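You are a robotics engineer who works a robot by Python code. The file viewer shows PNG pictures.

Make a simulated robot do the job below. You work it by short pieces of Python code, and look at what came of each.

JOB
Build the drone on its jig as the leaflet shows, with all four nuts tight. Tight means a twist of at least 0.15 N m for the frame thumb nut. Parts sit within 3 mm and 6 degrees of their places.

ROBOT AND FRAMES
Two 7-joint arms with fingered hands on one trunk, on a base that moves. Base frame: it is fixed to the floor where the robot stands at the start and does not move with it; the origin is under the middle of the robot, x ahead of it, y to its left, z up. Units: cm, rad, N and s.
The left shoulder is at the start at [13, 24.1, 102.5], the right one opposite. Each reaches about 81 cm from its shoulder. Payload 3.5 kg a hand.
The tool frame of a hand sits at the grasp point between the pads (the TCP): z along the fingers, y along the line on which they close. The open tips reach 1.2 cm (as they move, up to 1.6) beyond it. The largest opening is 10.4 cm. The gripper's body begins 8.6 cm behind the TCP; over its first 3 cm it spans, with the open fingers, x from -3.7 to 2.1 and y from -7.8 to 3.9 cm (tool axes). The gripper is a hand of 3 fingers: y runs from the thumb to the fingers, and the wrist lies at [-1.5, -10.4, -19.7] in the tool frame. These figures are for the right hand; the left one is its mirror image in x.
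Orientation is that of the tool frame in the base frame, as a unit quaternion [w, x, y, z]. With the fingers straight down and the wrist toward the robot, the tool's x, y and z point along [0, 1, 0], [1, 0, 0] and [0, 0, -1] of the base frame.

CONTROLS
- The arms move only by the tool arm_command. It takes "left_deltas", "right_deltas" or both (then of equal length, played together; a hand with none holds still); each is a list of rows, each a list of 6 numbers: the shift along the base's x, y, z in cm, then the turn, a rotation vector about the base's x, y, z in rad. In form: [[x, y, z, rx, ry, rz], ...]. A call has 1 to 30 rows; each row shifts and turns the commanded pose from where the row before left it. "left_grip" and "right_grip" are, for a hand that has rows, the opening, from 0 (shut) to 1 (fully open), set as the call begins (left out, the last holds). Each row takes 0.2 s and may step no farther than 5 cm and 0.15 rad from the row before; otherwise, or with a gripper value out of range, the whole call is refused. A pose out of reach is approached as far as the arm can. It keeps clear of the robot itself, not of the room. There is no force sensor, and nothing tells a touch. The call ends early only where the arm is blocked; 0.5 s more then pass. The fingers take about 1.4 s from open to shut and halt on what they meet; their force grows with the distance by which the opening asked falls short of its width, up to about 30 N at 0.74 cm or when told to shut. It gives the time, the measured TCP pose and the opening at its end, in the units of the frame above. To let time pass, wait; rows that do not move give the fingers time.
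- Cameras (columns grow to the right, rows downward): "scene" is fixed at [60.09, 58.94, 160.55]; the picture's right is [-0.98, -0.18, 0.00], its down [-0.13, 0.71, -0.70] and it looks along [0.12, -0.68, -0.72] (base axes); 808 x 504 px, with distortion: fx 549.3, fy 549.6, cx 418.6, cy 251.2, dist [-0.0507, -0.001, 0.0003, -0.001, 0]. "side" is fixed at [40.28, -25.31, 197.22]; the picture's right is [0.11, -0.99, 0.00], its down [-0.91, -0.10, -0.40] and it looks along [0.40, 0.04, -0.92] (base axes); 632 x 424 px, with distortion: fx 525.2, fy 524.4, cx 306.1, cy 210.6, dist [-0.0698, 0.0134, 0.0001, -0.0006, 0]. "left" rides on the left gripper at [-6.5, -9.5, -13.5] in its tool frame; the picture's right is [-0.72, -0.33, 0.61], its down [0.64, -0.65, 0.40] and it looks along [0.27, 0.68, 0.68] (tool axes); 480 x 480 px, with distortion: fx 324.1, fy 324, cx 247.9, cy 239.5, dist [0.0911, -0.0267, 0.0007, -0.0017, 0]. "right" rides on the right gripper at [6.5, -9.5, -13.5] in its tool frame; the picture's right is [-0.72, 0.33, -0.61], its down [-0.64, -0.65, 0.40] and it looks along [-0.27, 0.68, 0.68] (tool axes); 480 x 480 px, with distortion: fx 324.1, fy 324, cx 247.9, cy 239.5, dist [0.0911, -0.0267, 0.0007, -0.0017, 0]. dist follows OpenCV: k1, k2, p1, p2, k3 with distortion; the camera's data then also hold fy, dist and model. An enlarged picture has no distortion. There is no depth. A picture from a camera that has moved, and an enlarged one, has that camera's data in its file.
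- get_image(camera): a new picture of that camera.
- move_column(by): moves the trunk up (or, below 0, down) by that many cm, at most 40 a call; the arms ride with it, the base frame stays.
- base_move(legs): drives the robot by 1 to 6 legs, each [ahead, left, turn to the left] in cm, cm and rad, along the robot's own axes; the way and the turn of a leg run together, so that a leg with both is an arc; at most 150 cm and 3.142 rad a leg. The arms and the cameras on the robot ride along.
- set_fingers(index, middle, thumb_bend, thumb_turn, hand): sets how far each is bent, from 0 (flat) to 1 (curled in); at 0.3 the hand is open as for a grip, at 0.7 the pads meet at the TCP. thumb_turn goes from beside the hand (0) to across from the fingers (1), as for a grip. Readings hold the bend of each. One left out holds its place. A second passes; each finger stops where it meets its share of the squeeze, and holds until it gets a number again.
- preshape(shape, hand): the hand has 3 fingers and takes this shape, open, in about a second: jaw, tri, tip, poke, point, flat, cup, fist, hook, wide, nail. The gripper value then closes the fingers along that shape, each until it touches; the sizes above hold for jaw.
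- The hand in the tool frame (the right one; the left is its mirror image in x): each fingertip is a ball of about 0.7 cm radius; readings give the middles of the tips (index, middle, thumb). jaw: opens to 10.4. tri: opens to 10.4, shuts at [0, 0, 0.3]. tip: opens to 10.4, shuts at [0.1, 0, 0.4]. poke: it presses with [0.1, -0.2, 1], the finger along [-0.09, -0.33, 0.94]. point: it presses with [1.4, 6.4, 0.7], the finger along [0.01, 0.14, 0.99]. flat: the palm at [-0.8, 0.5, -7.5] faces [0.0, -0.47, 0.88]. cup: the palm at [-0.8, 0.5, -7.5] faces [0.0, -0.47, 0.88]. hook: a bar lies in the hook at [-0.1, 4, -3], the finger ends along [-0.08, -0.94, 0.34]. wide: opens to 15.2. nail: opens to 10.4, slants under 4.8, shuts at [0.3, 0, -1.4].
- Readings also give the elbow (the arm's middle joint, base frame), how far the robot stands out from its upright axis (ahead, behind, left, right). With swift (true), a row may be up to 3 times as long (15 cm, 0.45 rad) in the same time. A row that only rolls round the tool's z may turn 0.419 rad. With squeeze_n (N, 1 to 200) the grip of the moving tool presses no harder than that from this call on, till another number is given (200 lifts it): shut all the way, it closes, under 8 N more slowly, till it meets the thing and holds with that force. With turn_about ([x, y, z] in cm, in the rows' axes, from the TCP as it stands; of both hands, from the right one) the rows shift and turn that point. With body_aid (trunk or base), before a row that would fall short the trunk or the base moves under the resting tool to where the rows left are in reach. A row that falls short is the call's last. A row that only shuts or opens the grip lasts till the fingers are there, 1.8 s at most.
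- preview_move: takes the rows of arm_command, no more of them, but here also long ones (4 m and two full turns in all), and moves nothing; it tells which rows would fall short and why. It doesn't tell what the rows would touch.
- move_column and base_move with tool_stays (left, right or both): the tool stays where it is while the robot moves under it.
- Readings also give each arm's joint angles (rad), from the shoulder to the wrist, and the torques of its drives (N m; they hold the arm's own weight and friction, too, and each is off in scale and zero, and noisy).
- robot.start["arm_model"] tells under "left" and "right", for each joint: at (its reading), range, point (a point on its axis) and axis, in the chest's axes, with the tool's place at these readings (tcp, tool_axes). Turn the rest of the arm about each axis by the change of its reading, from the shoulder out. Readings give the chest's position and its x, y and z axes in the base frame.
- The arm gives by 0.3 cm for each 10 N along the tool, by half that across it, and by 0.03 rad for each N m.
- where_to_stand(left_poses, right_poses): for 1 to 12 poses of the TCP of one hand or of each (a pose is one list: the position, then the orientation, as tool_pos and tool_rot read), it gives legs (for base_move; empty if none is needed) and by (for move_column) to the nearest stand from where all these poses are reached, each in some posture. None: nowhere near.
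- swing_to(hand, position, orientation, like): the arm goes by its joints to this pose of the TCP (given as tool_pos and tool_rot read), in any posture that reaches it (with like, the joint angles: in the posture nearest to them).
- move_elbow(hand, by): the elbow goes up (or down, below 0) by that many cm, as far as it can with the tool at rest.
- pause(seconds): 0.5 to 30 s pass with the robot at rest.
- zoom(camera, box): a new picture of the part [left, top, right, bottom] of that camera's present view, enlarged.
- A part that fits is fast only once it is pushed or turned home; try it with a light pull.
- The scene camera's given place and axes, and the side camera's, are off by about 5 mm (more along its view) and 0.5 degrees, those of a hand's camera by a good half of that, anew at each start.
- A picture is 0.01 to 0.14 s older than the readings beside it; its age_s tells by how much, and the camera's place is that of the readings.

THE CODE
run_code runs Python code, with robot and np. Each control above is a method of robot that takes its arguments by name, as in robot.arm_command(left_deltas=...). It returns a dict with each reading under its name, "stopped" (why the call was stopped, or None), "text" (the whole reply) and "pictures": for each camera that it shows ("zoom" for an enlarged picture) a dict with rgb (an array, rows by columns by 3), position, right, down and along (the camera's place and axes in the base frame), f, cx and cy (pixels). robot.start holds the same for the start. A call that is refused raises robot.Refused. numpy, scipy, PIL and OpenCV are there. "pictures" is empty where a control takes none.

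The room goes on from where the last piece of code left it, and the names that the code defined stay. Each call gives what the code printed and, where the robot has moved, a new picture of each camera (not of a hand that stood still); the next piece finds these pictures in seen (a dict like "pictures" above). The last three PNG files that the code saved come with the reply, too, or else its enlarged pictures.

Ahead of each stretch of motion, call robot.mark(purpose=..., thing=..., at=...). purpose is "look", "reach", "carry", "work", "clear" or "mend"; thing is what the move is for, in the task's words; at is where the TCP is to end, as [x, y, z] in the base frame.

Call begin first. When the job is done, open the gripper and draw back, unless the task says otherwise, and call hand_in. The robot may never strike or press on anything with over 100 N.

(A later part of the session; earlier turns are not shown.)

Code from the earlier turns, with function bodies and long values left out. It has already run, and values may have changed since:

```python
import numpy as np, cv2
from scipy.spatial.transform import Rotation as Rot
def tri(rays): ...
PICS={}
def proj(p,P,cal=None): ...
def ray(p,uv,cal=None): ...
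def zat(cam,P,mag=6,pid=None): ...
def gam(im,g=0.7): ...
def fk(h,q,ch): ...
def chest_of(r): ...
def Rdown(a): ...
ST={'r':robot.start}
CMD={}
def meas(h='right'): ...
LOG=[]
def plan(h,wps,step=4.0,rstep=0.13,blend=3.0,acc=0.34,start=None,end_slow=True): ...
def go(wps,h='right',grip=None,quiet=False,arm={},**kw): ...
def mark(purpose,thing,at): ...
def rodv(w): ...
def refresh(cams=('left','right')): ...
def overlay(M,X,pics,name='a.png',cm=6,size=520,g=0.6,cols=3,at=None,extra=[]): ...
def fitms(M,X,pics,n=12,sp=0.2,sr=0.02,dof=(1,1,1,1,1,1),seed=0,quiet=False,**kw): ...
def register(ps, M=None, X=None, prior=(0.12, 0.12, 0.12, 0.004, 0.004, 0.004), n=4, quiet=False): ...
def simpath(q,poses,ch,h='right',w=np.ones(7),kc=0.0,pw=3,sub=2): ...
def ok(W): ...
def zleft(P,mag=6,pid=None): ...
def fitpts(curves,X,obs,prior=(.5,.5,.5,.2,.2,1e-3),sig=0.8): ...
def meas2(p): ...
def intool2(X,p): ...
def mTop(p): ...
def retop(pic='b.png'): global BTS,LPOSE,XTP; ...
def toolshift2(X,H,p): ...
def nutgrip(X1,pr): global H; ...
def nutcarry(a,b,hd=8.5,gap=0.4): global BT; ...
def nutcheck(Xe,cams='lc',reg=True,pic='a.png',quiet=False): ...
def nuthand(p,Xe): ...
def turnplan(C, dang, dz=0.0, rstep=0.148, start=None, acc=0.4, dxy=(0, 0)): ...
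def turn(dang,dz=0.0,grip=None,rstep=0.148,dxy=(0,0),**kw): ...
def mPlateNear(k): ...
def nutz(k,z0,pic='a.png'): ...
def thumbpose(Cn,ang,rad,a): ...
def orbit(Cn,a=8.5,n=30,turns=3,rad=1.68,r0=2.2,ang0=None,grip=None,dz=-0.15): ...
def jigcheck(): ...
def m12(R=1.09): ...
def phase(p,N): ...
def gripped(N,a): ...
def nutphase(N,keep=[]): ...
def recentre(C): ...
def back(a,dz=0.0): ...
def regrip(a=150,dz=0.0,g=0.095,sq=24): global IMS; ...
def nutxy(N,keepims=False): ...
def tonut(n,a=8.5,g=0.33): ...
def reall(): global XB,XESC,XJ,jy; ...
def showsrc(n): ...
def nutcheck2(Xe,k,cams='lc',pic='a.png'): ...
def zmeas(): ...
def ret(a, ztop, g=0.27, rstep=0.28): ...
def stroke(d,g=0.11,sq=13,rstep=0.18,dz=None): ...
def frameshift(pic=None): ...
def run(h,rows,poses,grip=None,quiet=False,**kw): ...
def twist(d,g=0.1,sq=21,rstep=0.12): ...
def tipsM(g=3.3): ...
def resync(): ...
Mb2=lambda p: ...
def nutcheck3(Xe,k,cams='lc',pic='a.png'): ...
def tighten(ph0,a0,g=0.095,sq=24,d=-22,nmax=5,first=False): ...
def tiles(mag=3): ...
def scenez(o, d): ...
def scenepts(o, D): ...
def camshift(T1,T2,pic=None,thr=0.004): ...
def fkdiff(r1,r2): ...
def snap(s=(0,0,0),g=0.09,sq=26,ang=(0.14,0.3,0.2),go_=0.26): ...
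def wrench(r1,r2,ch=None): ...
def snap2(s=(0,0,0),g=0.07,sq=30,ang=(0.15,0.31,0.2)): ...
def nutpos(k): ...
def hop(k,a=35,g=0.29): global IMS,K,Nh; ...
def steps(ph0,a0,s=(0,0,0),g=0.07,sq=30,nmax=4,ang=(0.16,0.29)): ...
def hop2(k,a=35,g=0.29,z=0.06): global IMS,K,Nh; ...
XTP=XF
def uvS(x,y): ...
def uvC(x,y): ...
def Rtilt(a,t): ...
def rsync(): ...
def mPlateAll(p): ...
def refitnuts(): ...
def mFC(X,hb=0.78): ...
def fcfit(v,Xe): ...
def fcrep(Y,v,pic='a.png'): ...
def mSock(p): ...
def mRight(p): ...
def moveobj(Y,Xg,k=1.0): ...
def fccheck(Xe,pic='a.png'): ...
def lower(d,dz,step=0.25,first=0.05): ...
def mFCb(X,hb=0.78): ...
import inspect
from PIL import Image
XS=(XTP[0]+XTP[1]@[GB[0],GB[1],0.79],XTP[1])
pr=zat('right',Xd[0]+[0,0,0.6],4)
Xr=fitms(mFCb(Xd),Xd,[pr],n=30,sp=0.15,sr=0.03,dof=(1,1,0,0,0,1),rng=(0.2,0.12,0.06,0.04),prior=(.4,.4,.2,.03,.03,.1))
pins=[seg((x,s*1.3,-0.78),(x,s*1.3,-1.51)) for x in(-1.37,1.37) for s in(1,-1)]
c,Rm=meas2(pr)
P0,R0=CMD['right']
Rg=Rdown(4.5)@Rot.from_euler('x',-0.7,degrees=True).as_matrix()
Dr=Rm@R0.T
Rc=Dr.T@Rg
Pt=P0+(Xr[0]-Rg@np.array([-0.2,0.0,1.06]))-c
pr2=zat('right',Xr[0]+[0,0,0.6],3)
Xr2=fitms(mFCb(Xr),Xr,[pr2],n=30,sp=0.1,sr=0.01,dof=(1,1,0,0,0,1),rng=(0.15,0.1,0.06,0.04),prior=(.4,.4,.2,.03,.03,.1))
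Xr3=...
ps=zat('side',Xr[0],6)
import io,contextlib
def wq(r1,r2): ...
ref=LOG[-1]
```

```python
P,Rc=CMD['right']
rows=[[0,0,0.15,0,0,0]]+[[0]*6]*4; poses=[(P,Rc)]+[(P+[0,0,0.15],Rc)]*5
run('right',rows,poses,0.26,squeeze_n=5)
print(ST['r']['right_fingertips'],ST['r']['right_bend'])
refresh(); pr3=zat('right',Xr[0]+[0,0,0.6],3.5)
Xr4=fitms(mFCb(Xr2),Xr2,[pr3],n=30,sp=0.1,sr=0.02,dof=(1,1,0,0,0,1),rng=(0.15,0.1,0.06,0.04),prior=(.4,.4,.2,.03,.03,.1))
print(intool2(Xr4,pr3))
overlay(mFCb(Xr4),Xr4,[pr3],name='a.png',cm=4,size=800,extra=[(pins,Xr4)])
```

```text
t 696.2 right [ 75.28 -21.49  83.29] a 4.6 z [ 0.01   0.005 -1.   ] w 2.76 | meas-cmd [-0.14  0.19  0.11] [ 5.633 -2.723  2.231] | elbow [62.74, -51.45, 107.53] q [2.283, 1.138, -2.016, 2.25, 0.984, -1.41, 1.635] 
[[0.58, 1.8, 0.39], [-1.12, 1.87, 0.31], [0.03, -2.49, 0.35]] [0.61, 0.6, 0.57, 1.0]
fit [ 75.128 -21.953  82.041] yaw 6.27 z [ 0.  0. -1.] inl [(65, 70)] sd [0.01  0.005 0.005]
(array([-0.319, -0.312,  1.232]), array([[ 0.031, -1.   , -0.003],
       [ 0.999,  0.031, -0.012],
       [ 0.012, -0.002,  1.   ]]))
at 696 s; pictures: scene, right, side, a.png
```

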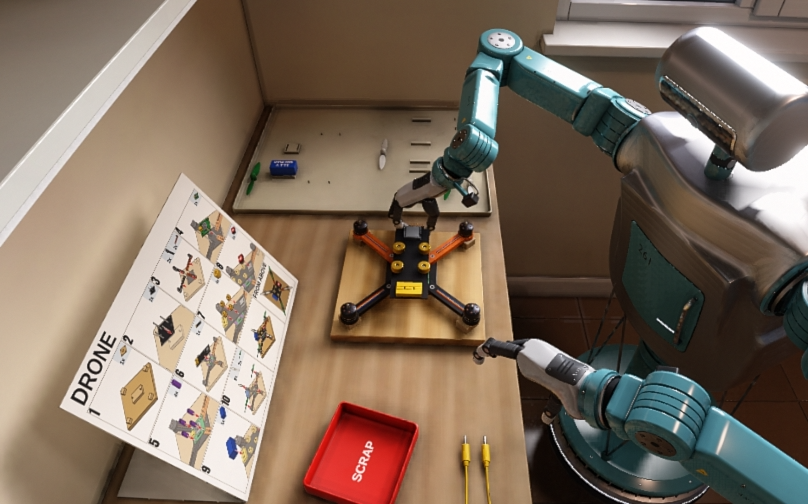

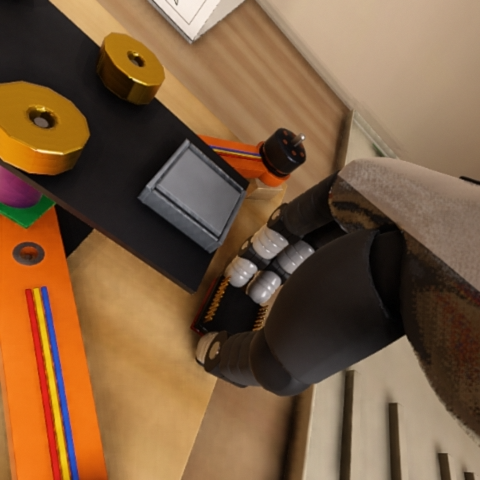

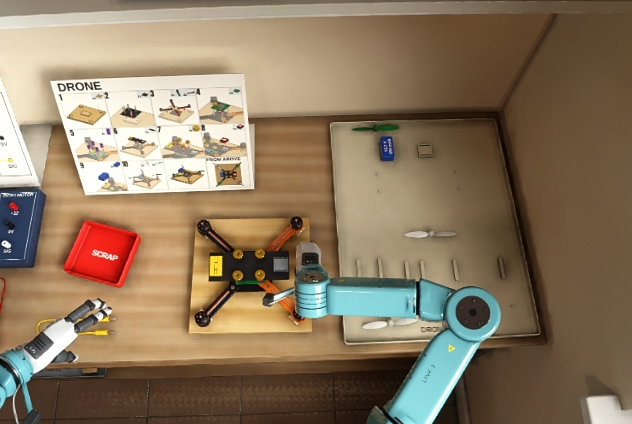

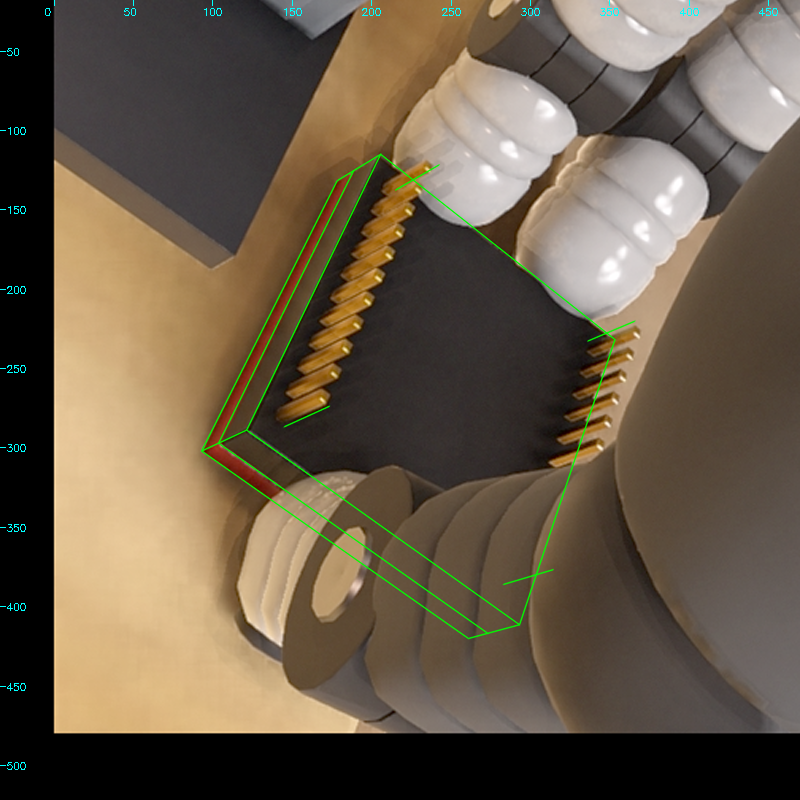

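```python
H0=intool2(Xr4,pr3)
def fcinhand(H,mag=3.5,pic='a.png',extra_views=(),dof=(1,1,1,1,1,1),prior=(.3,.3,.15,.08,.08,.08)):
    refresh(); P,R=meas(); p=zat('right',P+R@H[0],mag); c,Rm=meas2(p); Xe=(c+Rm@H[0],Rm@H[1])
    Y=fitms(mFCb(Xe),Xe,[p],n=30,sp=0.08,sr=0.03,dof=dof,rng=(0.15,0.1,0.06,0.04),prior=prior)
    Hn=intool2(Y,p); print('in hand',Hn[0],'turn from before',np.degrees(Rot.from_matrix(Hn[1]@H[1].T).as_rotvec()))
    if pic: overlay(mFCb(Y),Y,[p]+[zat(c_,Y[0],6) if c_!='left' else zleft(Y[0],6) for c_ in extra_views],name=pic,cm=4,size=640,extra=[(pins,Y)])
    return Y,Hn,p
P,Rc=CMD['right']
rows=[[0,0,0.3,0,0,0],[0,0,0.6,0,0,0],[0,0,0.6,0,0,0]]; poses=[(P,Rc),(P+[0,0,.3],Rc),(P+[0,0,.9],Rc),(P+[0,0,1.5],Rc)]
run('right',rows,poses)
print(ST['r']['right_fingertips'],ST['r']['right_bend'])
Y,H1,p=fcinhand(H0)
```

```text
t 697.3 right [ 75.28 -21.51  84.63] a 4.6 z [ 0.013  0.002 -1.   ] w 2.8 | meas-cmd [-0.14  0.17 -0.05] [ 2.918 -5.66   2.223] | elbow [62.91, -51.78, 107.51] q [2.307, 1.145, -1.993, 2.251, 1.019, -1.433, 1.613] 
[[0.6, 1.86, 0.39], [-1.12, 1.87, 0.31], [0.04, -2.55, 0.28]] [0.61, 0.6, 0.56, 1.0]
fit [ 75.143 -22.01   83.145] yaw 6.23 z [-0.01   0.028 -1.   ] inl [(69, 74)] sd [0.049 0.027 0.066 0.01  0.01  0.005]
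in hand [-0.307 -0.358  1.294] turn from before [0.541 1.645 0.018]
at 697 s; pictures: scene, right, side, a.png
```

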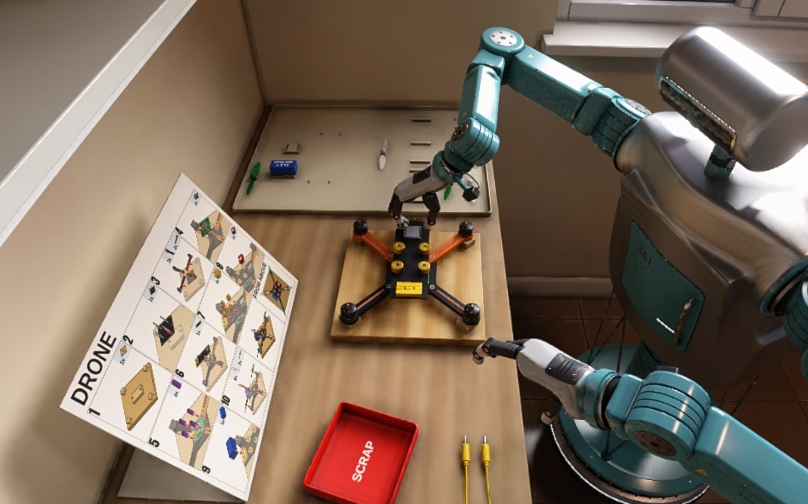

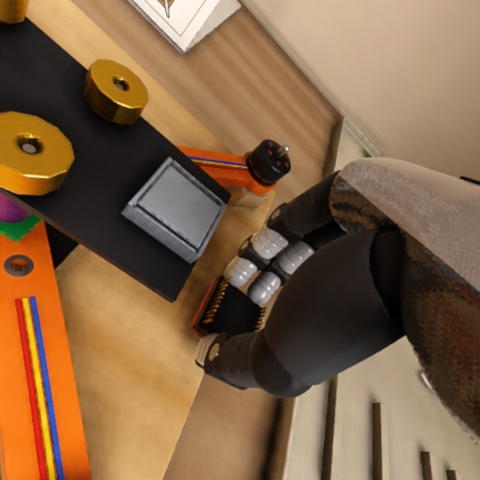

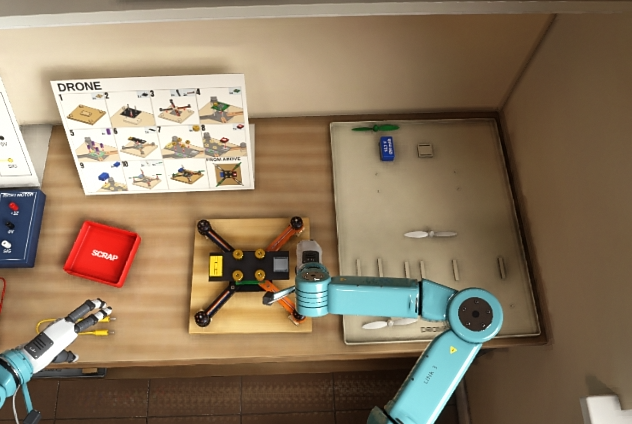

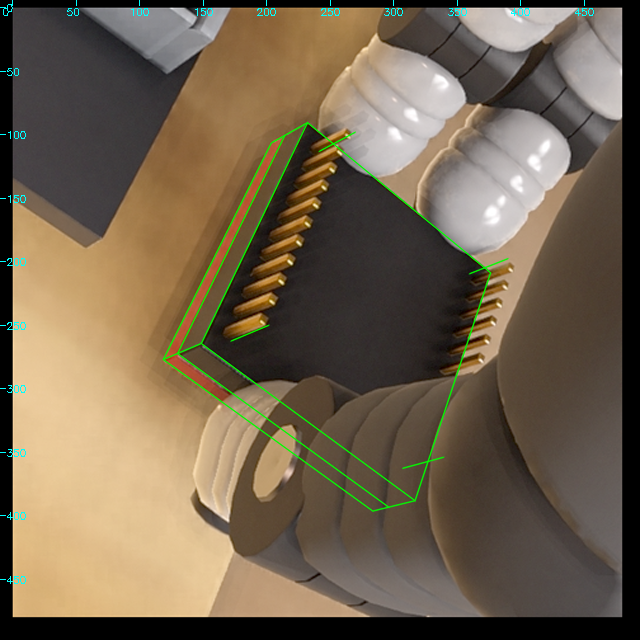

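```python
aE=40
xF=np.array([np.cos(np.radians(aE)),np.sin(np.radians(aE)),0]); yF=np.array([0,0,-1.]); zF=np.cross(xF,yF)
RE=np.c_[xF,yF,zF]
XE=(XS[0]+[0,0,1.6]+zF*0.42,RE)
Rt=RE@H1[1].T; Pt=XE[0]-Rt@H1[0]
print(Pt,Rt.round(2))
P,Rc=CMD['right']
W=[(np.r_[P[:2],88.8],Rc),(0.6*np.r_[P[:2],92.5]+0.4*np.r_[Pt[:2],92.5],Rtilt(32,-28)),(Pt+[0.2,-0.5,2.2],Rtilt(40,-78)),(Pt+[0,0,0.7],Rt)]
good=ok(W); print(good)
if good:
    mark('mend','flight controller',Pt)
    go(W,rstep=0.12,step=2.5)
    print(ST['r']['right_fingertips'])
    Y,H2,p=fcinhand(H1,extra_views=('left','scene'))
```

```text
[ 75.601 -16.615  89.819] [[ 0.01  0.78 -0.63]
 [ 0.04  0.63  0.78]
 [ 1.   -0.03 -0.03]]
17 rows: every row is in reach
elbow min z 96 max u 66 end [ 59. -56.  96.] min margins [ 0.67  1.12  0.64  0.28 -0.22  0.5   1.43] q end [ 1.11  1.29 -1.03  1.6   3.08 -0.81 -0.24]
True
t 701.8 right [ 75.58 -16.65  90.63] a 38.2 z [-0.618  0.786 -0.029] w 2.53 | meas-cmd [-0.021 -0.035  0.111] [  0.442  -3.8   -10.837] | elbow [58.16, -55.92, 93.42] q [0.831, 1.229, -0.658, 1.609, 2.88, -0.812, -0.093] 
[[0.58, 2.19, 0.44], [-1.06, 2.13, 0.31], [-0.05, -2.14, 0.34]]
fit [ 74.747 -15.496  89.954] yaw 43.12 z [-0.683  0.731  0.021] inl [(35, 43)] sd [0.013 0.12  0.054 0.014 0.01  0.013]
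in hand [-0.422 -0.006  1.627] turn from before [3.834 0.959 3.197]
at 702 s; pictures: scene, right, side, a.png
```

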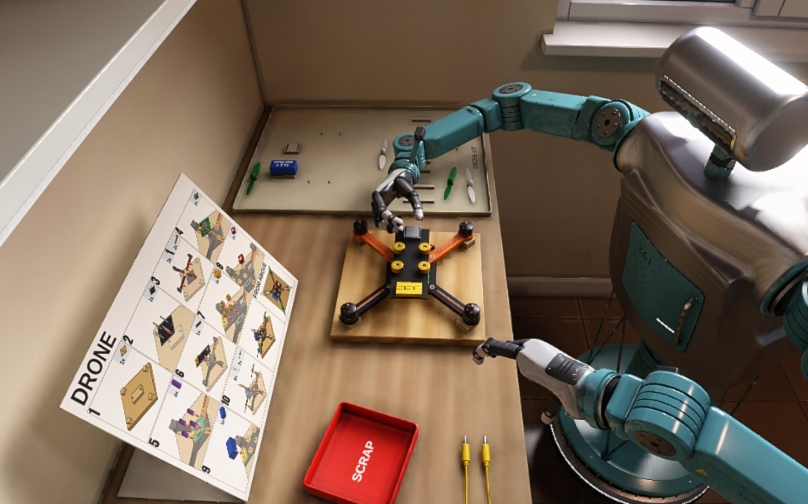

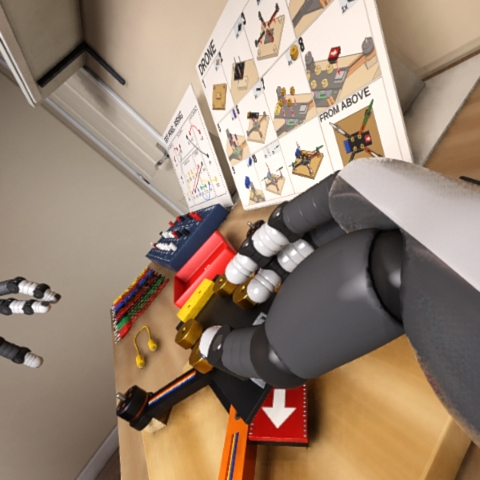

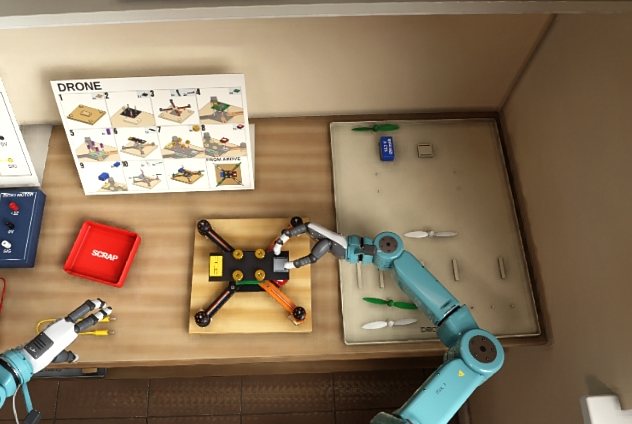

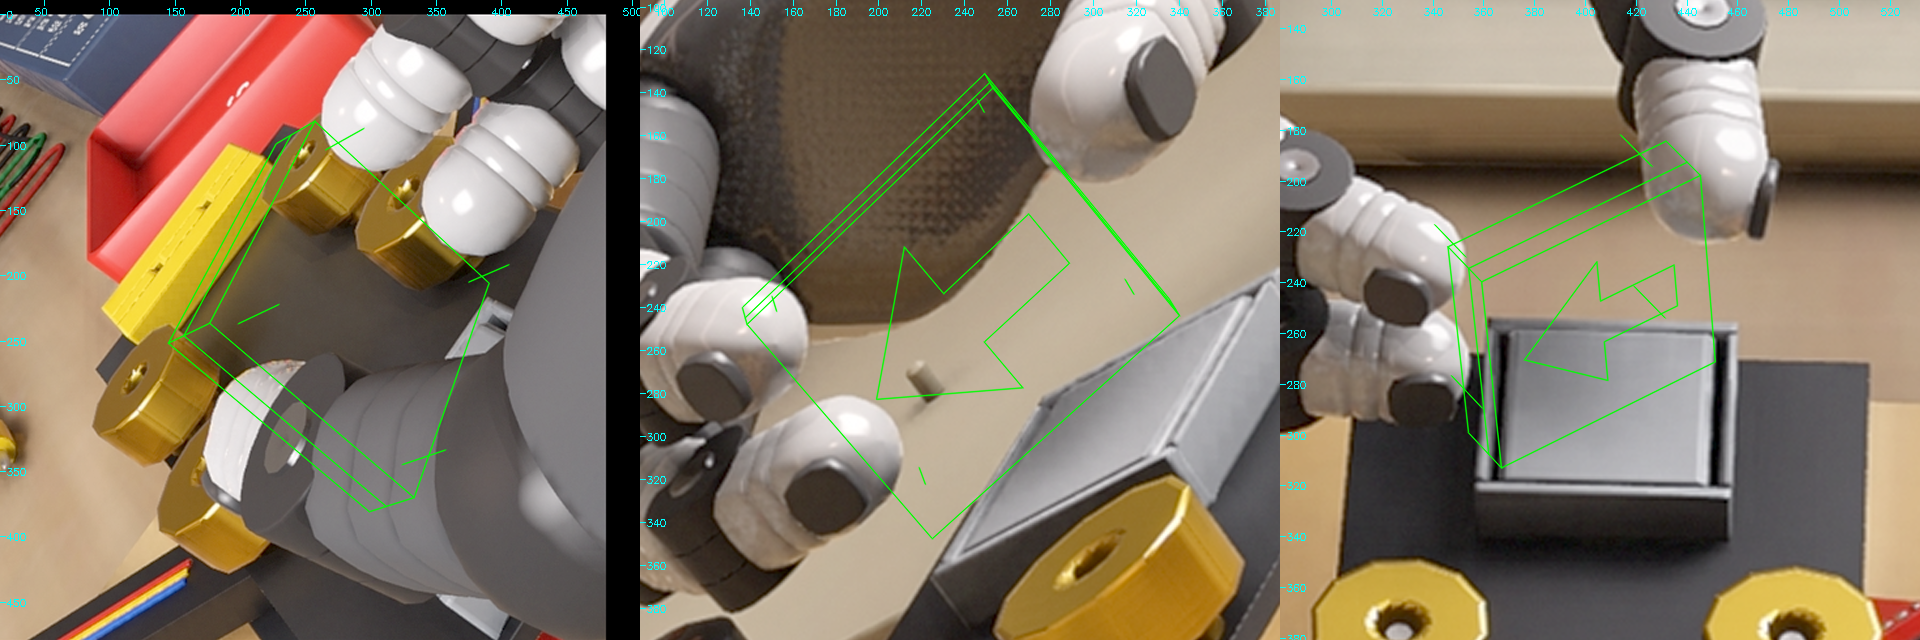

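```python
refresh()
Pq=XTP[0]+XTP[1]@[7.5,-2,-3.6]
vs=[zat('side',Pq,6),zat('scene',Pq,6),zleft(Pq,5),zat('right',Pq,2.0)]
ims=[np.array(Image.fromarray(gam(v['rgb'],0.6)).resize((int(v['rgb'].shape[1]*700/v['rgb'].shape[0]),700))) for v in vs]
Image.fromarray(np.hstack([ims[0],ims[3]])).save('a.png'); Image.fromarray(np.hstack([ims[1],ims[2]])).save('b.png')
print([v['rgb'].shape for v in vs])
```

```text
[(421, 632, 3), (507, 808, 3), (480, 480, 3), (480, 480, 3)]
at 702 s; pictures: a.png, b.png
```

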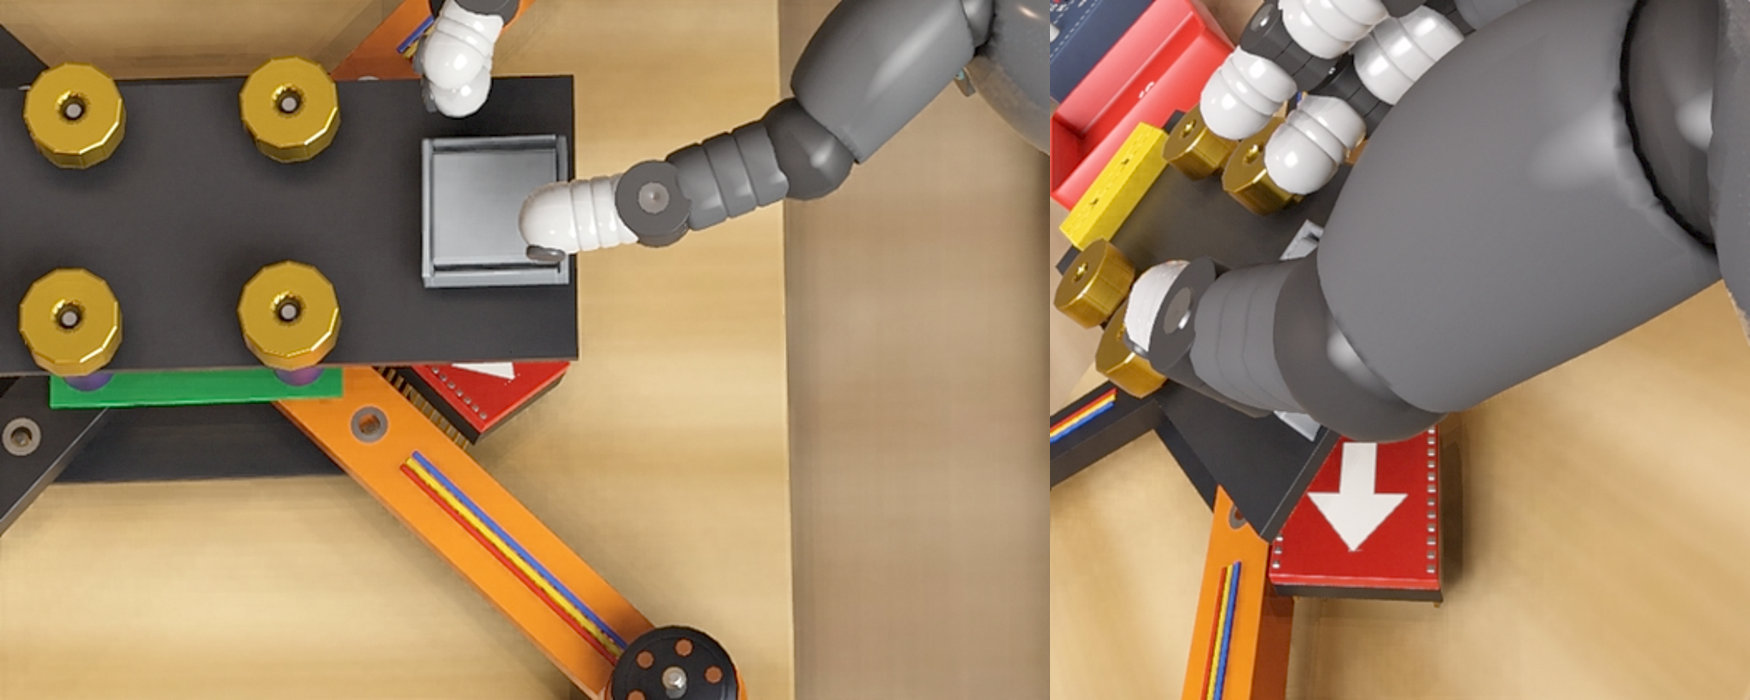

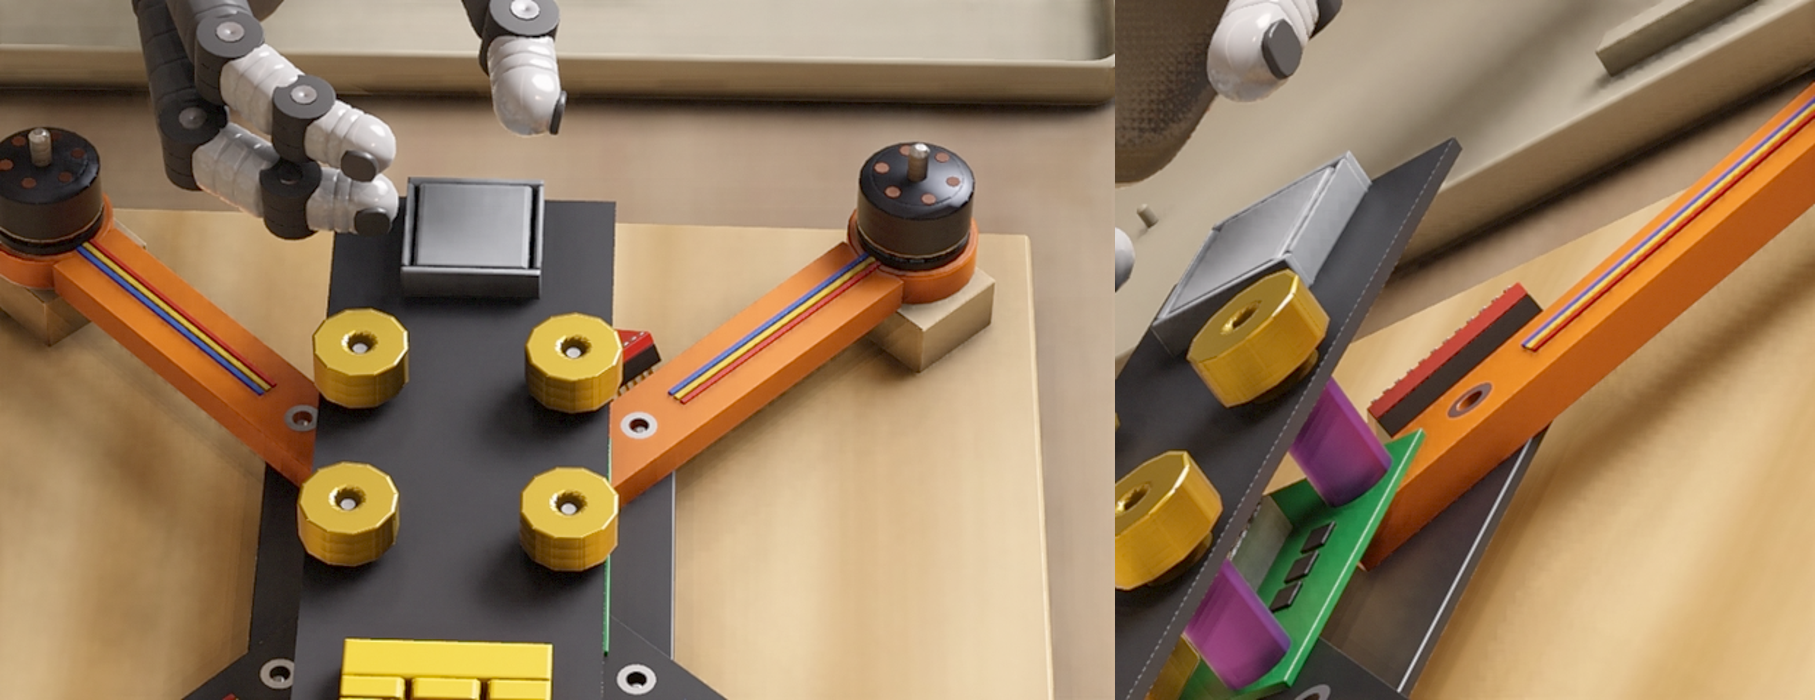

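```python
s_,c_,l_,r_=vs
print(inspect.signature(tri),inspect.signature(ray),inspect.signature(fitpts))
# corner A: arrow-end corner by the orange arm (top face)
k_s=421/700; k_c=507/700; k_l=480/700
obs=[(s_,(480*k_s,430*k_s)),(c_,(651*k_c,333*k_c)),(l_,((1520-1115)*k_l,283*k_l)),(r_,((1270-1050)*k_l,576*k_l))]
def tri2(obs):
    A=np.zeros((3,3)); b=np.zeros(3)
    for p,(u_,v_) in obs:
        d=np.array(p['along'])+np.array(p['right'])*(u_-p['cx'])/p['f']+np.array(p['down'])*(v_-p['cy'])/p['f']; d/=np.linalg.norm(d); M=np.eye(3)-np.outer(d,d); A+=M; b+=M@np.array(p['position'])
    return np.linalg.solve(A,b)
A=tri2(obs); loc=lambda P:XTP[1].T@(P-XTP[0])
print(A,loc(A),[np.round(np.array(proj(p,A))-uv,1) for p,uv in obs])
B=tri2([(s_,(570*k_s,363*k_s)),(r_,((1441-1050)*k_l,581*k_l))]); print(B,loc(B),np.linalg.norm(B-A))
```

```text
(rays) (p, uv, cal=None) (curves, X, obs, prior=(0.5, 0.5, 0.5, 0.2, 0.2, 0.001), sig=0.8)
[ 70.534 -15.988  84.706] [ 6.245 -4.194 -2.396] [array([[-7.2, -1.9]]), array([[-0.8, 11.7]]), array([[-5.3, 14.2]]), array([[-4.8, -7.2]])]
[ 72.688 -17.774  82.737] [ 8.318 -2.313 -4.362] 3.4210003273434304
at 702 s; pictures: none, as the robot has not moved
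```

```python
lb=zleft(XTP[0]+[0,0,0.5],4); register([l_,lb],mPlateAll,XTP,prior=(.15,.15,.15,.003,.003,.003),n=8)
obs=[(s_,(480*k_s,430*k_s)),(c_,(651*k_c,333*k_c)),(l_,((1520-1115)*k_l,283*k_l)),(r_,((1270-1050)*k_l,576*k_l))]
for idx in [(0,1),(0,2),(1,2),(0,3),(1,3)]:
    o=[obs[i] for i in idx]; A=tri2(o); print(idx,loc(A),[np.round(np.array(proj(p,A))-uv,1) for p,uv in obs])
print(s_.keys(),s_['cx'],s_['cy'],s_['f'])
```

```text
reg left [ 0.283 -0.243 -0.125] [-4.891 -2.199 -8.724] score 0.111
(0, 1) [ 6.211 -4.059 -2.862] [array([[-7.5, -2. ]]), array([[-5.2, 22.4]]), array([[ 0.2, 30.9]]), array([[ 9. , -4.7]])]
(0, 2) [ 6.216 -4.203 -1.95 ] [array([[-8.5, -4.9]]), array([[-0.3,  2.6]]), array([[-13. ,   2.1]]), array([[-16.6, -14.7]])]
(1, 2) [ 5.625 -4.228 -1.929] [array([[-24.4,  -4. ]]), array([[ 0.3, 15. ]]), array([[-20.4,  15.4]]), array([[-25.1, -25. ]])]
(0, 3) [ 6.316 -4.324 -2.52 ] [array([[-5.1,  2.3]]), array([[ 3.1, 12.9]]), array([[ 3.8, 14.4]]), array([[-3.4,  0.3]])]
(1, 3) [ 6.158 -4.318 -2.761] [array([[-9. ,  4.1]]), array([[ 2.7, 21.5]]), array([[ 6.3, 25.3]]), array([[0.5, 1. ]])]
dict_keys(['position', 'right', 'down', 'along', 'f', 'cx', 'cy', 'age_s', 'rgb', 'cam', '_R', '_o']) 446.8 -191.5 3096.1
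at 702 s; pictures: 2494_zoom.png
```

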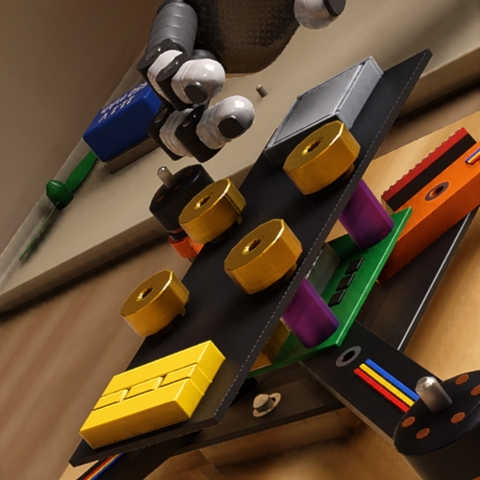

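```python
def T(obs):
    r=tri([ray(p,uv) for p,uv in obs]); return np.array(r[0] if isinstance(r,tuple) else r)
A=T(obs); print(loc(A),[np.round(np.array(proj(p,A))-uv,1) for p,uv in obs])
# rays for the other corners
def onsphere(p,uv,C,rad):
    o,d=ray(p,uv); b=(o-C)@d; q=b*b-((o-C)@(o-C)-rad*rad); s=np.sqrt(max(q,0)); return [o+d*(-b-s),o+d*(-b+s)]
Bs=onsphere(r_,((1441-1050)*k_l,581*k_l),A,3.2); Cs=onsphere(l_,((1368-1115)*k_l,410*k_l),A,3.2)
for b_ in Bs: print('B',loc(b_))
for c__ in Cs: print('C',loc(c__))
for b_ in Bs:
    for c__ in Cs: print(((b_-A)@(c__-A)/3.2**2).round(2))
```

```text
[ 6.614 -4.238 -2.294] [array([[ 2.6, -1.8]]), array([[0.7, 1.5]]), array([[0.3, 2. ]]), array([[-3.2, -0.4]])]
B [ 8.338 -2.297 -4.347]
B [ 8.338 -2.297 -4.347]
C [ 4.217 -2.123 -2.14 ]
C [ 5.213 -1.38  -2.627]
-0.03
0.37
-0.03
0.37
at 702 s; pictures: none, as the robot has not moved
```

```python
xf=(A-Cs[0]); xf/=np.linalg.norm(xf); yf=Bs[0]-A; yf-=xf*(yf@xf); yf/=np.linalg.norm(yf); zf=np.cross(xf,yf)
X0=(A-1.6*xf+1.6*yf,np.c_[xf,yf,zf]); print(loc(X0[0]),(XTP[1].T@X0[1]).round(2))
X1=fitms(mFCb(X0),X0,[s_,c_,l_,r_],n=40,sp=0.15,sr=0.08,rng=(0.2,0.12,0.06,0.04),prior=(.5,.5,.5,.2,.2,.2))
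print(loc(X1[0]),(XTP[1].T@X1[1]).round(2))
overlay(mFCb(X1),X1,[s_,r_,l_,c_],name='a.png',cm=4,size=700,cols=2,extra=[(pins,X1)])
```

```text
[ 6.21  -2.207 -3.207] [[ 0.75  0.5   0.44]
 [-0.66  0.61  0.44]
 [-0.05 -0.62  0.78]]
fit [ 72.608 -15.872  83.929] yaw -125.80 z [ 0.492 -0.37   0.788] inl [(74, 84), (39, 53), (80, 91), (79, 91)] sd [0.006 0.007 0.007 0.005 0.004 0.005]
[ 6.424 -2.124 -3.172] [[ 0.72  0.54  0.44]
 [-0.69  0.57  0.43]
 [-0.02 -0.61  0.79]]
at 702 s; pictures: a.png
```

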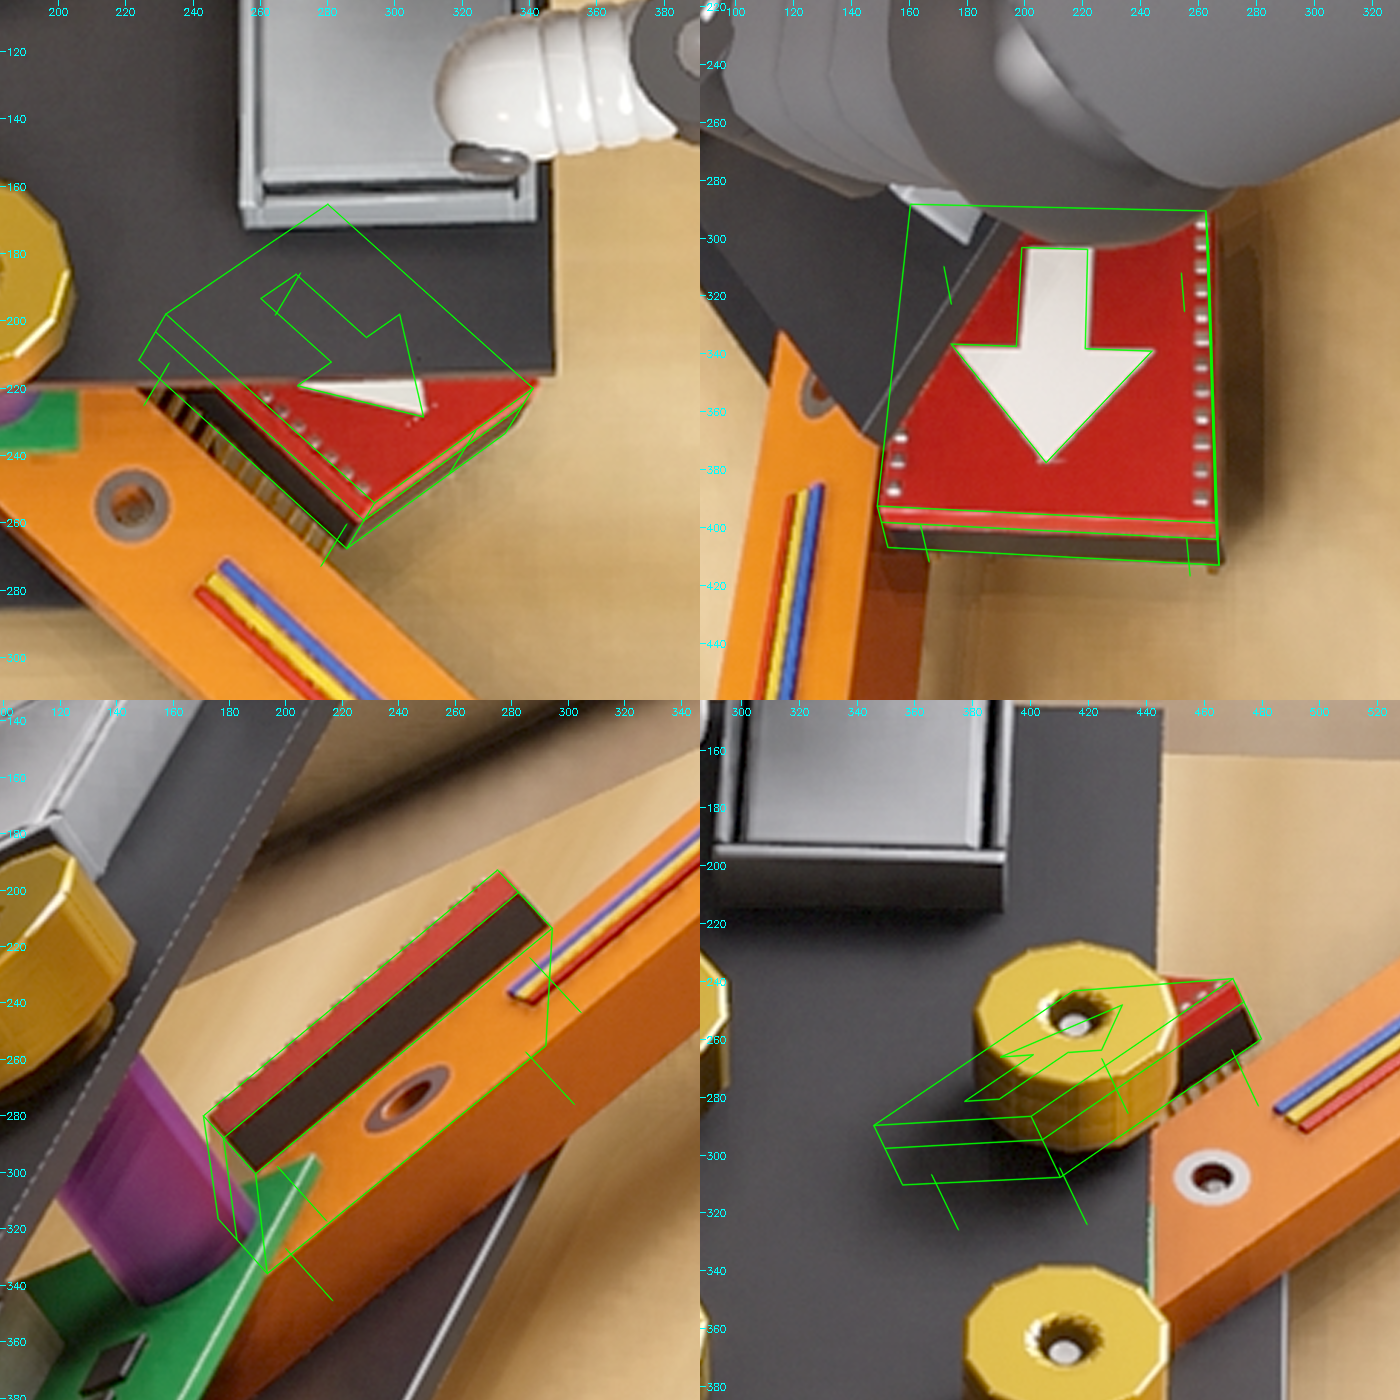

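```python
XF1=X1
names=[k for k,v in globals().items() if not k.startswith('_')]
print([k for k in names if callable(globals()[k]) and k.startswith('m')])
print([k for k in names if isinstance(globals()[k],tuple) and len(globals()[k])==2 and isinstance(globals()[k][0],np.ndarray)])
for k in names:
    v=globals()[k]
    if isinstance(v,tuple) and len(v)==2 and isinstance(v[0],np.ndarray) and v[0].shape==(3,) and k[0]=='X': print(k,v[0].round(2),end='; ')
print(); print(list(PICS.keys()))
```

```text
['marks', 'manifold', 'meas', 'mark', 'mBP', 'mBP2', 'mBPv', 'mJ', 'mBlk', 'mJig', 'mArm', 'mBase', 'mArmX', 'motorgrasp', 'mEscX', 'mBase2', 'mSp', 'mSpX', 'mTP0', 'mTPX', 'mSpacers', 'meas2', 'mLowL', 'mNutX', 'mTop', 'mPlateNear', 'm12', 'mFC', 'mPlateAll', 'mSock', 'mRight', 'moveobj', 'mFCb']
['ch0', 'st', 'ch', 'X', 'Xbp', 'X1', 'X2', 'X3', 'Xh', 'X4', 'Xf', 'X5', 'Xi', 'Hbp', 'Xp', 'XJ', 'Xt', 'Xr', 'X0', 'Y', 'Xg', 'XB', 'Ha', 'XG', 'XB2', 'Xm', 'LPOSE', 'XE', 'H', 'Xe', 'XESC', 'ESCL', 'bt', 'XT', 'H0', 'Hb', 'XTP', 'Xl', 'Yj', 'XJ0', 'XB0', 'XTP0', 'Yt', 'Bx', 'XF', 'XJn', 'Xfc', 'XS', 'Y0', 'Yr', 'Yl', 'Xd', 'Xd2', 'old', 'Xr2', 'Xr3', 'Xr4', 'H1', 'H2', 'XF1']
X [ 75.1  -22.2   82.04]; Xbp [105.87 -61.33  81.15]; X1 [ 72.61 -15.87  83.93]; X2 [ 71.25 -72.25  81.84]; X3 [ 80.98 -61.53  84.38]; Xh [74.95 -7.67 87.07]; X4 [105.91 -61.91  80.9 ]; Xf [74.99 -7.53 83.54]; X5 [106.25 -61.97  80.61]; Xi [106.1  -61.85  80.65]; Xp [ 73.04 -49.39  84.74]; XJ [73.55 -9.22 83.24]; Xt [ 74.64 -16.18  89.78]; Xr [ 75.35 -21.77  82.04]; X0 [ 72.49 -15.67  83.89]; Xg [ 74.64 -16.18  89.5 ]; XB [74.41 -8.   83.54]; XG [74.99 -7.57 87.12]; XB2 [74.98 -7.55 83.54]; Xm [ 85.34 -25.76  80.76]; XE [ 74.51 -15.84  89.49]; Xe [ 74.48 -16.25  89.64]; XESC [74.4  -8.08 84.62]; XT [ 80.91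 -61.39  81.43]; XTP [73.8  -9.21 87.1 ]; Xl [ 85.17 -35.07  81.59]; XJ0 [75.   -7.51 83.24]; XB0 [74.99 -7.57 83.54]; XTP0 [74.93 -7.64 87.15]; XF [73.78 -9.19 87.11]; XJn [73.55 -9.22 83.24]; Xfc [ 71.12 -72.15  81.84]; XS [ 74.78 -16.16  87.89]; Xd [ 75.3  -21.68  82.04]; Xd2 [ 75.42 -21.64  81.81]; Xr2 [ 75.39 -21.86  82.04]; Xr3 [ 75.5  -21.91  81.86]; Xr4 [ 75.13 -21.95  82.04]; XF1 [ 72.61 -15.87  83.93]; 
['s1', 's2', 's3', 's4', 's5', 's6', 's7', 's8', 's9', 'c1', 'c2', 'c3', 'c4', 'c5', 'r1', 'r2', 'r3', 'l1', 'l2', 'S_bp', 'C_bp', 'S_esc', 'C_esc', 'S_bat', 'C_bat', 'S_tp', 'C_tp', 'S_fc', 'C_fc', 'S_sp4', 'C_sp4', 'S_G1', 'C_G1', 'S_W1', 'C_W1', 'S_G2', 'C_G2', 'S_W2', 'C_W2', 'S_B1', 'C_B1', 'S_O1', 'C_O1', 'S_B2', 'C_B2', 'S_O2', 'C_O2', 'S_n1', 'C_n1', 'S_n3', 'C_n3', 'S_n4', 'C_n4', 'S_jig', 'C_jig', 'r4', 'r5', 'r6', 'r7', 'l3', 'r8', 'r9', 'r10', 'r11', 'r12', 'l4', 'r13', 'r14', 'c14', 's14', 'r15', 'c15', 's15', 'r16', 'S_tp2', 'C_tp2']
at 702 s; pictures: none, as the robot has not moved
```

```python
wld=lambda q:XTP[0]+XTP[1]@np.array(q,float)
TH=np.array([0,-5.9,0.2])
def Rthumb(e,b,roll):
    e,b=np.radians([e,b]); z=-np.array([np.cos(e)*np.cos(b),np.cos(e)*np.sin(b),np.sin(e)]); y=np.array([-np.sin(e)*np.cos(b),-np.sin(e)*np.sin(b),np.cos(e)])
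    return XTP[1]@np.c_[np.cross(y,z),y,z]@Rot.from_euler('z',roll,degrees=True).as_matrix()
def tp(q,R): return (wld(q)-R@TH,R)
P,Rc=CMD['right']; print((XTP[1].T@Rc).round(2))
for b,roll in [(25,0),(25,30),(25,45),(25,-30),(35,30),(15,30)]:
    R=Rthumb(29,b,roll)
    Rm=rodv(0.5*Rot.from_matrix(R@Rc.T).as_rotvec())@Rc
    W=[tp((12.5,0,3.0),Rm),tp((11.5,3.4,-0.5),R),tp((5.7,0.8,-4.0),R),tp((9.5,-3,-4.0),R)]
    print('b,roll',b,roll,'y',(XTP[1].T@R[:,1]).round(2),'turn',np.degrees(np.linalg.norm(Rot.from_matrix(R@Rc.T).as_rotvec())).round(),'wrist',loc(W[2][0]+R@[-1.5,-10.4,-19.7]).round(1),'cam',loc(W[2][0]+R@[6.5,-9.5,-13.5]).round(1),'fing',loc(W[2][0]+R@[-1.1,5.9,.4]).round(1))
    ok(W)
```

```text
[[-0.04 -0.51 -0.86]
 [ 0.01  0.86 -0.51]
 [ 1.   -0.03 -0.03]]
b,roll 25 0 y [-0.44 -0.2   0.87] turn 93.0 wrist [22.8 10.4  1.7] cam [20.9  0.7 -0.5] fing [-0.1 -0.7  6.2]
18 rows: every row is in reach
elbow min z 83 max u 64 end [ 59. -44.  83.] min margins [1.82 0.98 1.94 0.89 0.02 0.19 1.69] q end [ 0.82  0.63 -0.02  1.34  2.34 -1.68 -1.24]
b,roll 25 30 y [-0.59  0.28  0.76] turn 66.0 wrist [23.9  8.2  1.6] cam [19.6 -0.9  2.8] fing [-1.6  5.   4.4]
14 rows: every row is in reach
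elbow min z 84 max u 64 end [ 58. -48.  84.] min margins [1.88 1.12 1.94 0.94 0.03 0.58 2.09] q end [ 0.73  0.77 -0.12  1.45  2.36 -1.29 -0.88]
b,roll 25 45 y [-0.61  0.5   0.62] turn 53.0 wrist [24.2  7.1  1.9] cam [18.7 -1.   4.4] fing [-1.6  7.4  2.5]
13 rows: every row is in reach
elbow min z 85 max u 64 end [ 57. -51.  85.] min margins [1.84 1.2  1.94 0.94 0.03 0.76 2.31] q end [ 0.69  0.86 -0.18  1.52  2.34 -1.11 -0.66]
b,roll 25 -30 y [-0.17 -0.63  0.76] turn 122.0 wrist [21.4 12.   2.9] cam [21.   3.7 -2.9] fing [ 2.9 -6.   5.3]
22 rows: every row is in reach
elbow min z 83 max u 64 end [ 60. -41.  83.] min margins [ 1.7   0.89  1.95  0.73  0.02 -0.18  1.3 ] q end [ 0.92  0.54  0.03  1.26  2.29 -2.04 -1.59]
b,roll 35 30 y [-0.63  0.17  0.76] turn 68.0 wrist [22.3 11.3  1.6] cam [19.7  1.6  2.8] fing [-2.2  3.6  4.4]
15 rows: every row is in reach
elbow min z 84 max u 64 end [ 60. -45.  84.] min margins [1.76 1.03 1.94 0.83 0.03 0.33 2.05] q end [ 0.88  0.7  -0.17  1.28  2.33 -1.52 -0.89]
b,roll 15 30 y [-0.53  0.37  0.76] turn 65.0 wrist [24.9  5.   1.6] cam [19.1 -3.3  2.8] fing [-0.8  6.2  4.4]
14 rows: every row is in reach
elbow min z 83 max u 64 end [ 55. -51.  83.] min margins [1.72 1.18 1.94 0.9  0.03 0.83 2.12] q end [ 0.57  0.82 -0.04  1.62  2.34 -1.07 -0.86]
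at 702 s; pictures: scene, side
```

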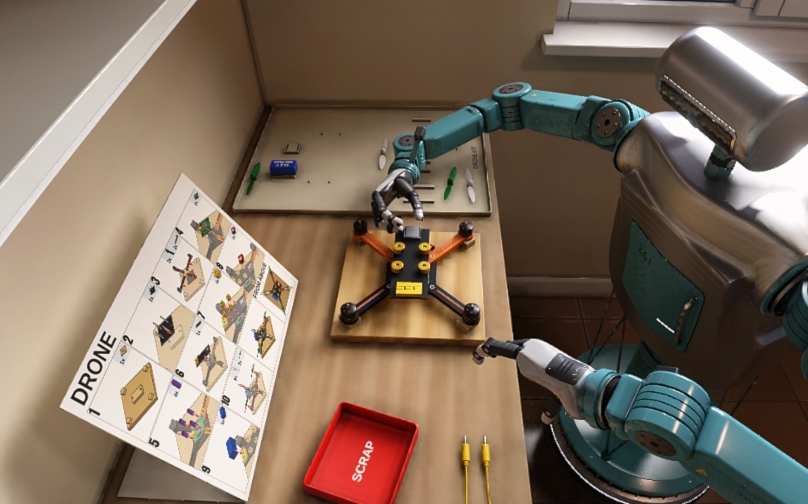

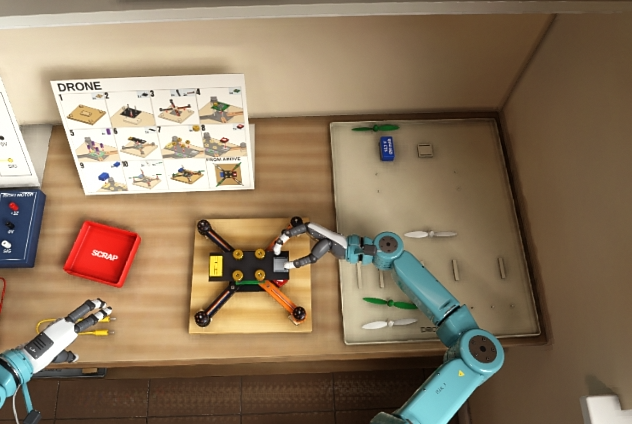

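```python
chn=chest_of(ST['r']); qn=np.array(ST['r']['right_joint angles'])
def selfmotion(q,P,Rt,zt,ch):
    q=np.array(q,float)
    for it in range(200):
        p,R,pts,axs=fk('right',q,ch); e=np.r_[(P-p)/100,Rot.from_matrix(Rt@R.T).as_rotvec()]; Jm=np.r_[np.cross(axs,p-pts).T/100,axs.T]
        Ji=np.linalg.pinv(Jm); n=np.linalg.svd(Jm)[2][-1]; dz=(fk('right',q+1e-4*n,ch)[2][3][2]-pts[3][2])/1e-4
        q=q+Ji@e+n*np.clip((zt-pts[3][2])/dz,-.05,.05)
    return q,fk('right',q,ch)[2][3]
for e_,b,roll in [(29,25,30),(29,35,30),(33,25,30),(33,30,20)]:
    R=Rthumb(e_,b,roll); Rm=rodv(0.5*Rot.from_matrix(R@Rc.T).as_rotvec())@Rc
    W=[tp((12.5,0,3.0),Rm),tp((11.5,3.4,-0.5),R),tp((5.7,0.8,-4.0),R)]
    rows,poses=plan('right',W); o=simpath(qn,poses,chn,kc=0.0); print(e_,b,roll,'free',o[-1][0].round(2),o[-1][1].round())
    for zt in (90,94,98):
        q,E=selfmotion(o[-1][0],*W[-1],zt,chn); q2,E2=selfmotion(q,*tp((10.5,-3,-4.0),R),zt,chn); print('   ',zt,q.round(2),E.round(),'later',q2.round(2))
```

```text
29 25 30 free [ 1.02  0.82 -0.54  1.25  2.57 -1.2  -1.05] [ 62. -46.  88.]
    90 [ 1.11  0.9  -0.76  1.25  2.75 -1.15 -1.15] [ 62. -48.  90.] later [ 0.86  1.05 -0.56  1.45  2.78 -1.15 -1.15]
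    94 [ 1.35  1.   -1.2   1.25  3.06 -1.11 -1.34] [ 64. -48.  94.] later [ 1.12  1.17 -0.98  1.45  3.04 -1.11 -1.34]
    98 [ 1.65  1.02 -1.69  1.25  3.38 -1.13 -1.53] [ 65. -48.  98.] later [ 1.53  1.22 -1.56  1.45  3.31 -1.12 -1.53]
29 35 30 free [ 1.16  0.72 -0.6   1.03  2.54 -1.46 -1.06] [ 63. -43.  89.]
    90 [ 1.22  0.77 -0.76  1.03  2.66 -1.42 -1.12] [ 64. -43.  90.] later [ 1.03  0.96 -0.67  1.28  2.75 -1.38 -1.13]
    94 [ 1.43  0.87 -1.24  1.03  3.02 -1.37 -1.3 ] [ 65. -44.  94.] later [ 1.27  1.07 -1.12  1.28  3.01 -1.33 -1.31]
    98 [ 1.69  0.88 -1.76  1.03  3.36 -1.37 -1.49] [ 66. -44.  98.] later [ 1.61  1.1  -1.65  1.28  3.28 -1.33 -1.49]
33 25 30 free [ 1.04  0.85 -0.57  1.28  2.52 -1.18 -1.02] [ 62. -47.  88.]
    90 [ 1.11  0.9  -0.72  1.28  2.64 -1.14 -1.09] [ 62. -48.  90.] later [ 0.86  1.05 -0.52  1.48  2.68 -1.14 -1.09]
    94 [ 1.34  1.   -1.14  1.28  2.94 -1.08 -1.27] [ 63. -49.  94.] later [ 1.1   1.17 -0.92  1.48  2.94 -1.08 -1.27]
    98 [ 1.63  1.03 -1.62  1.28  3.25 -1.07 -1.47] [ 64. -48.  98.] later [ 1.5   1.23 -1.48  1.48  3.2  -1.07 -1.46]
33 30 20 free [ 1.13  0.76 -0.57  1.13  2.51 -1.43 -1.17] [ 63. -44.  89.]
    90 [ 1.19  0.81 -0.72  1.13  2.63 -1.39 -1.24] [ 63. -45.  90.] later [ 0.98  0.99 -0.61  1.36  2.71 -1.36 -1.24]
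    94 [ 1.4   0.91 -1.17  1.13  2.95 -1.33 -1.41] [ 65. -46.  94.] later [ 1.22  1.1  -1.03  1.36  2.95 -1.31 -1.41]
    98 [ 1.67  0.94 -1.66  1.13  3.26 -1.32 -1.59] [ 66. -46.  98.] later [ 1.57  1.14 -1.55  1.36  3.2  -1.29 -1.59]
at 702 s; pictures: none, as the robot has not moved
```

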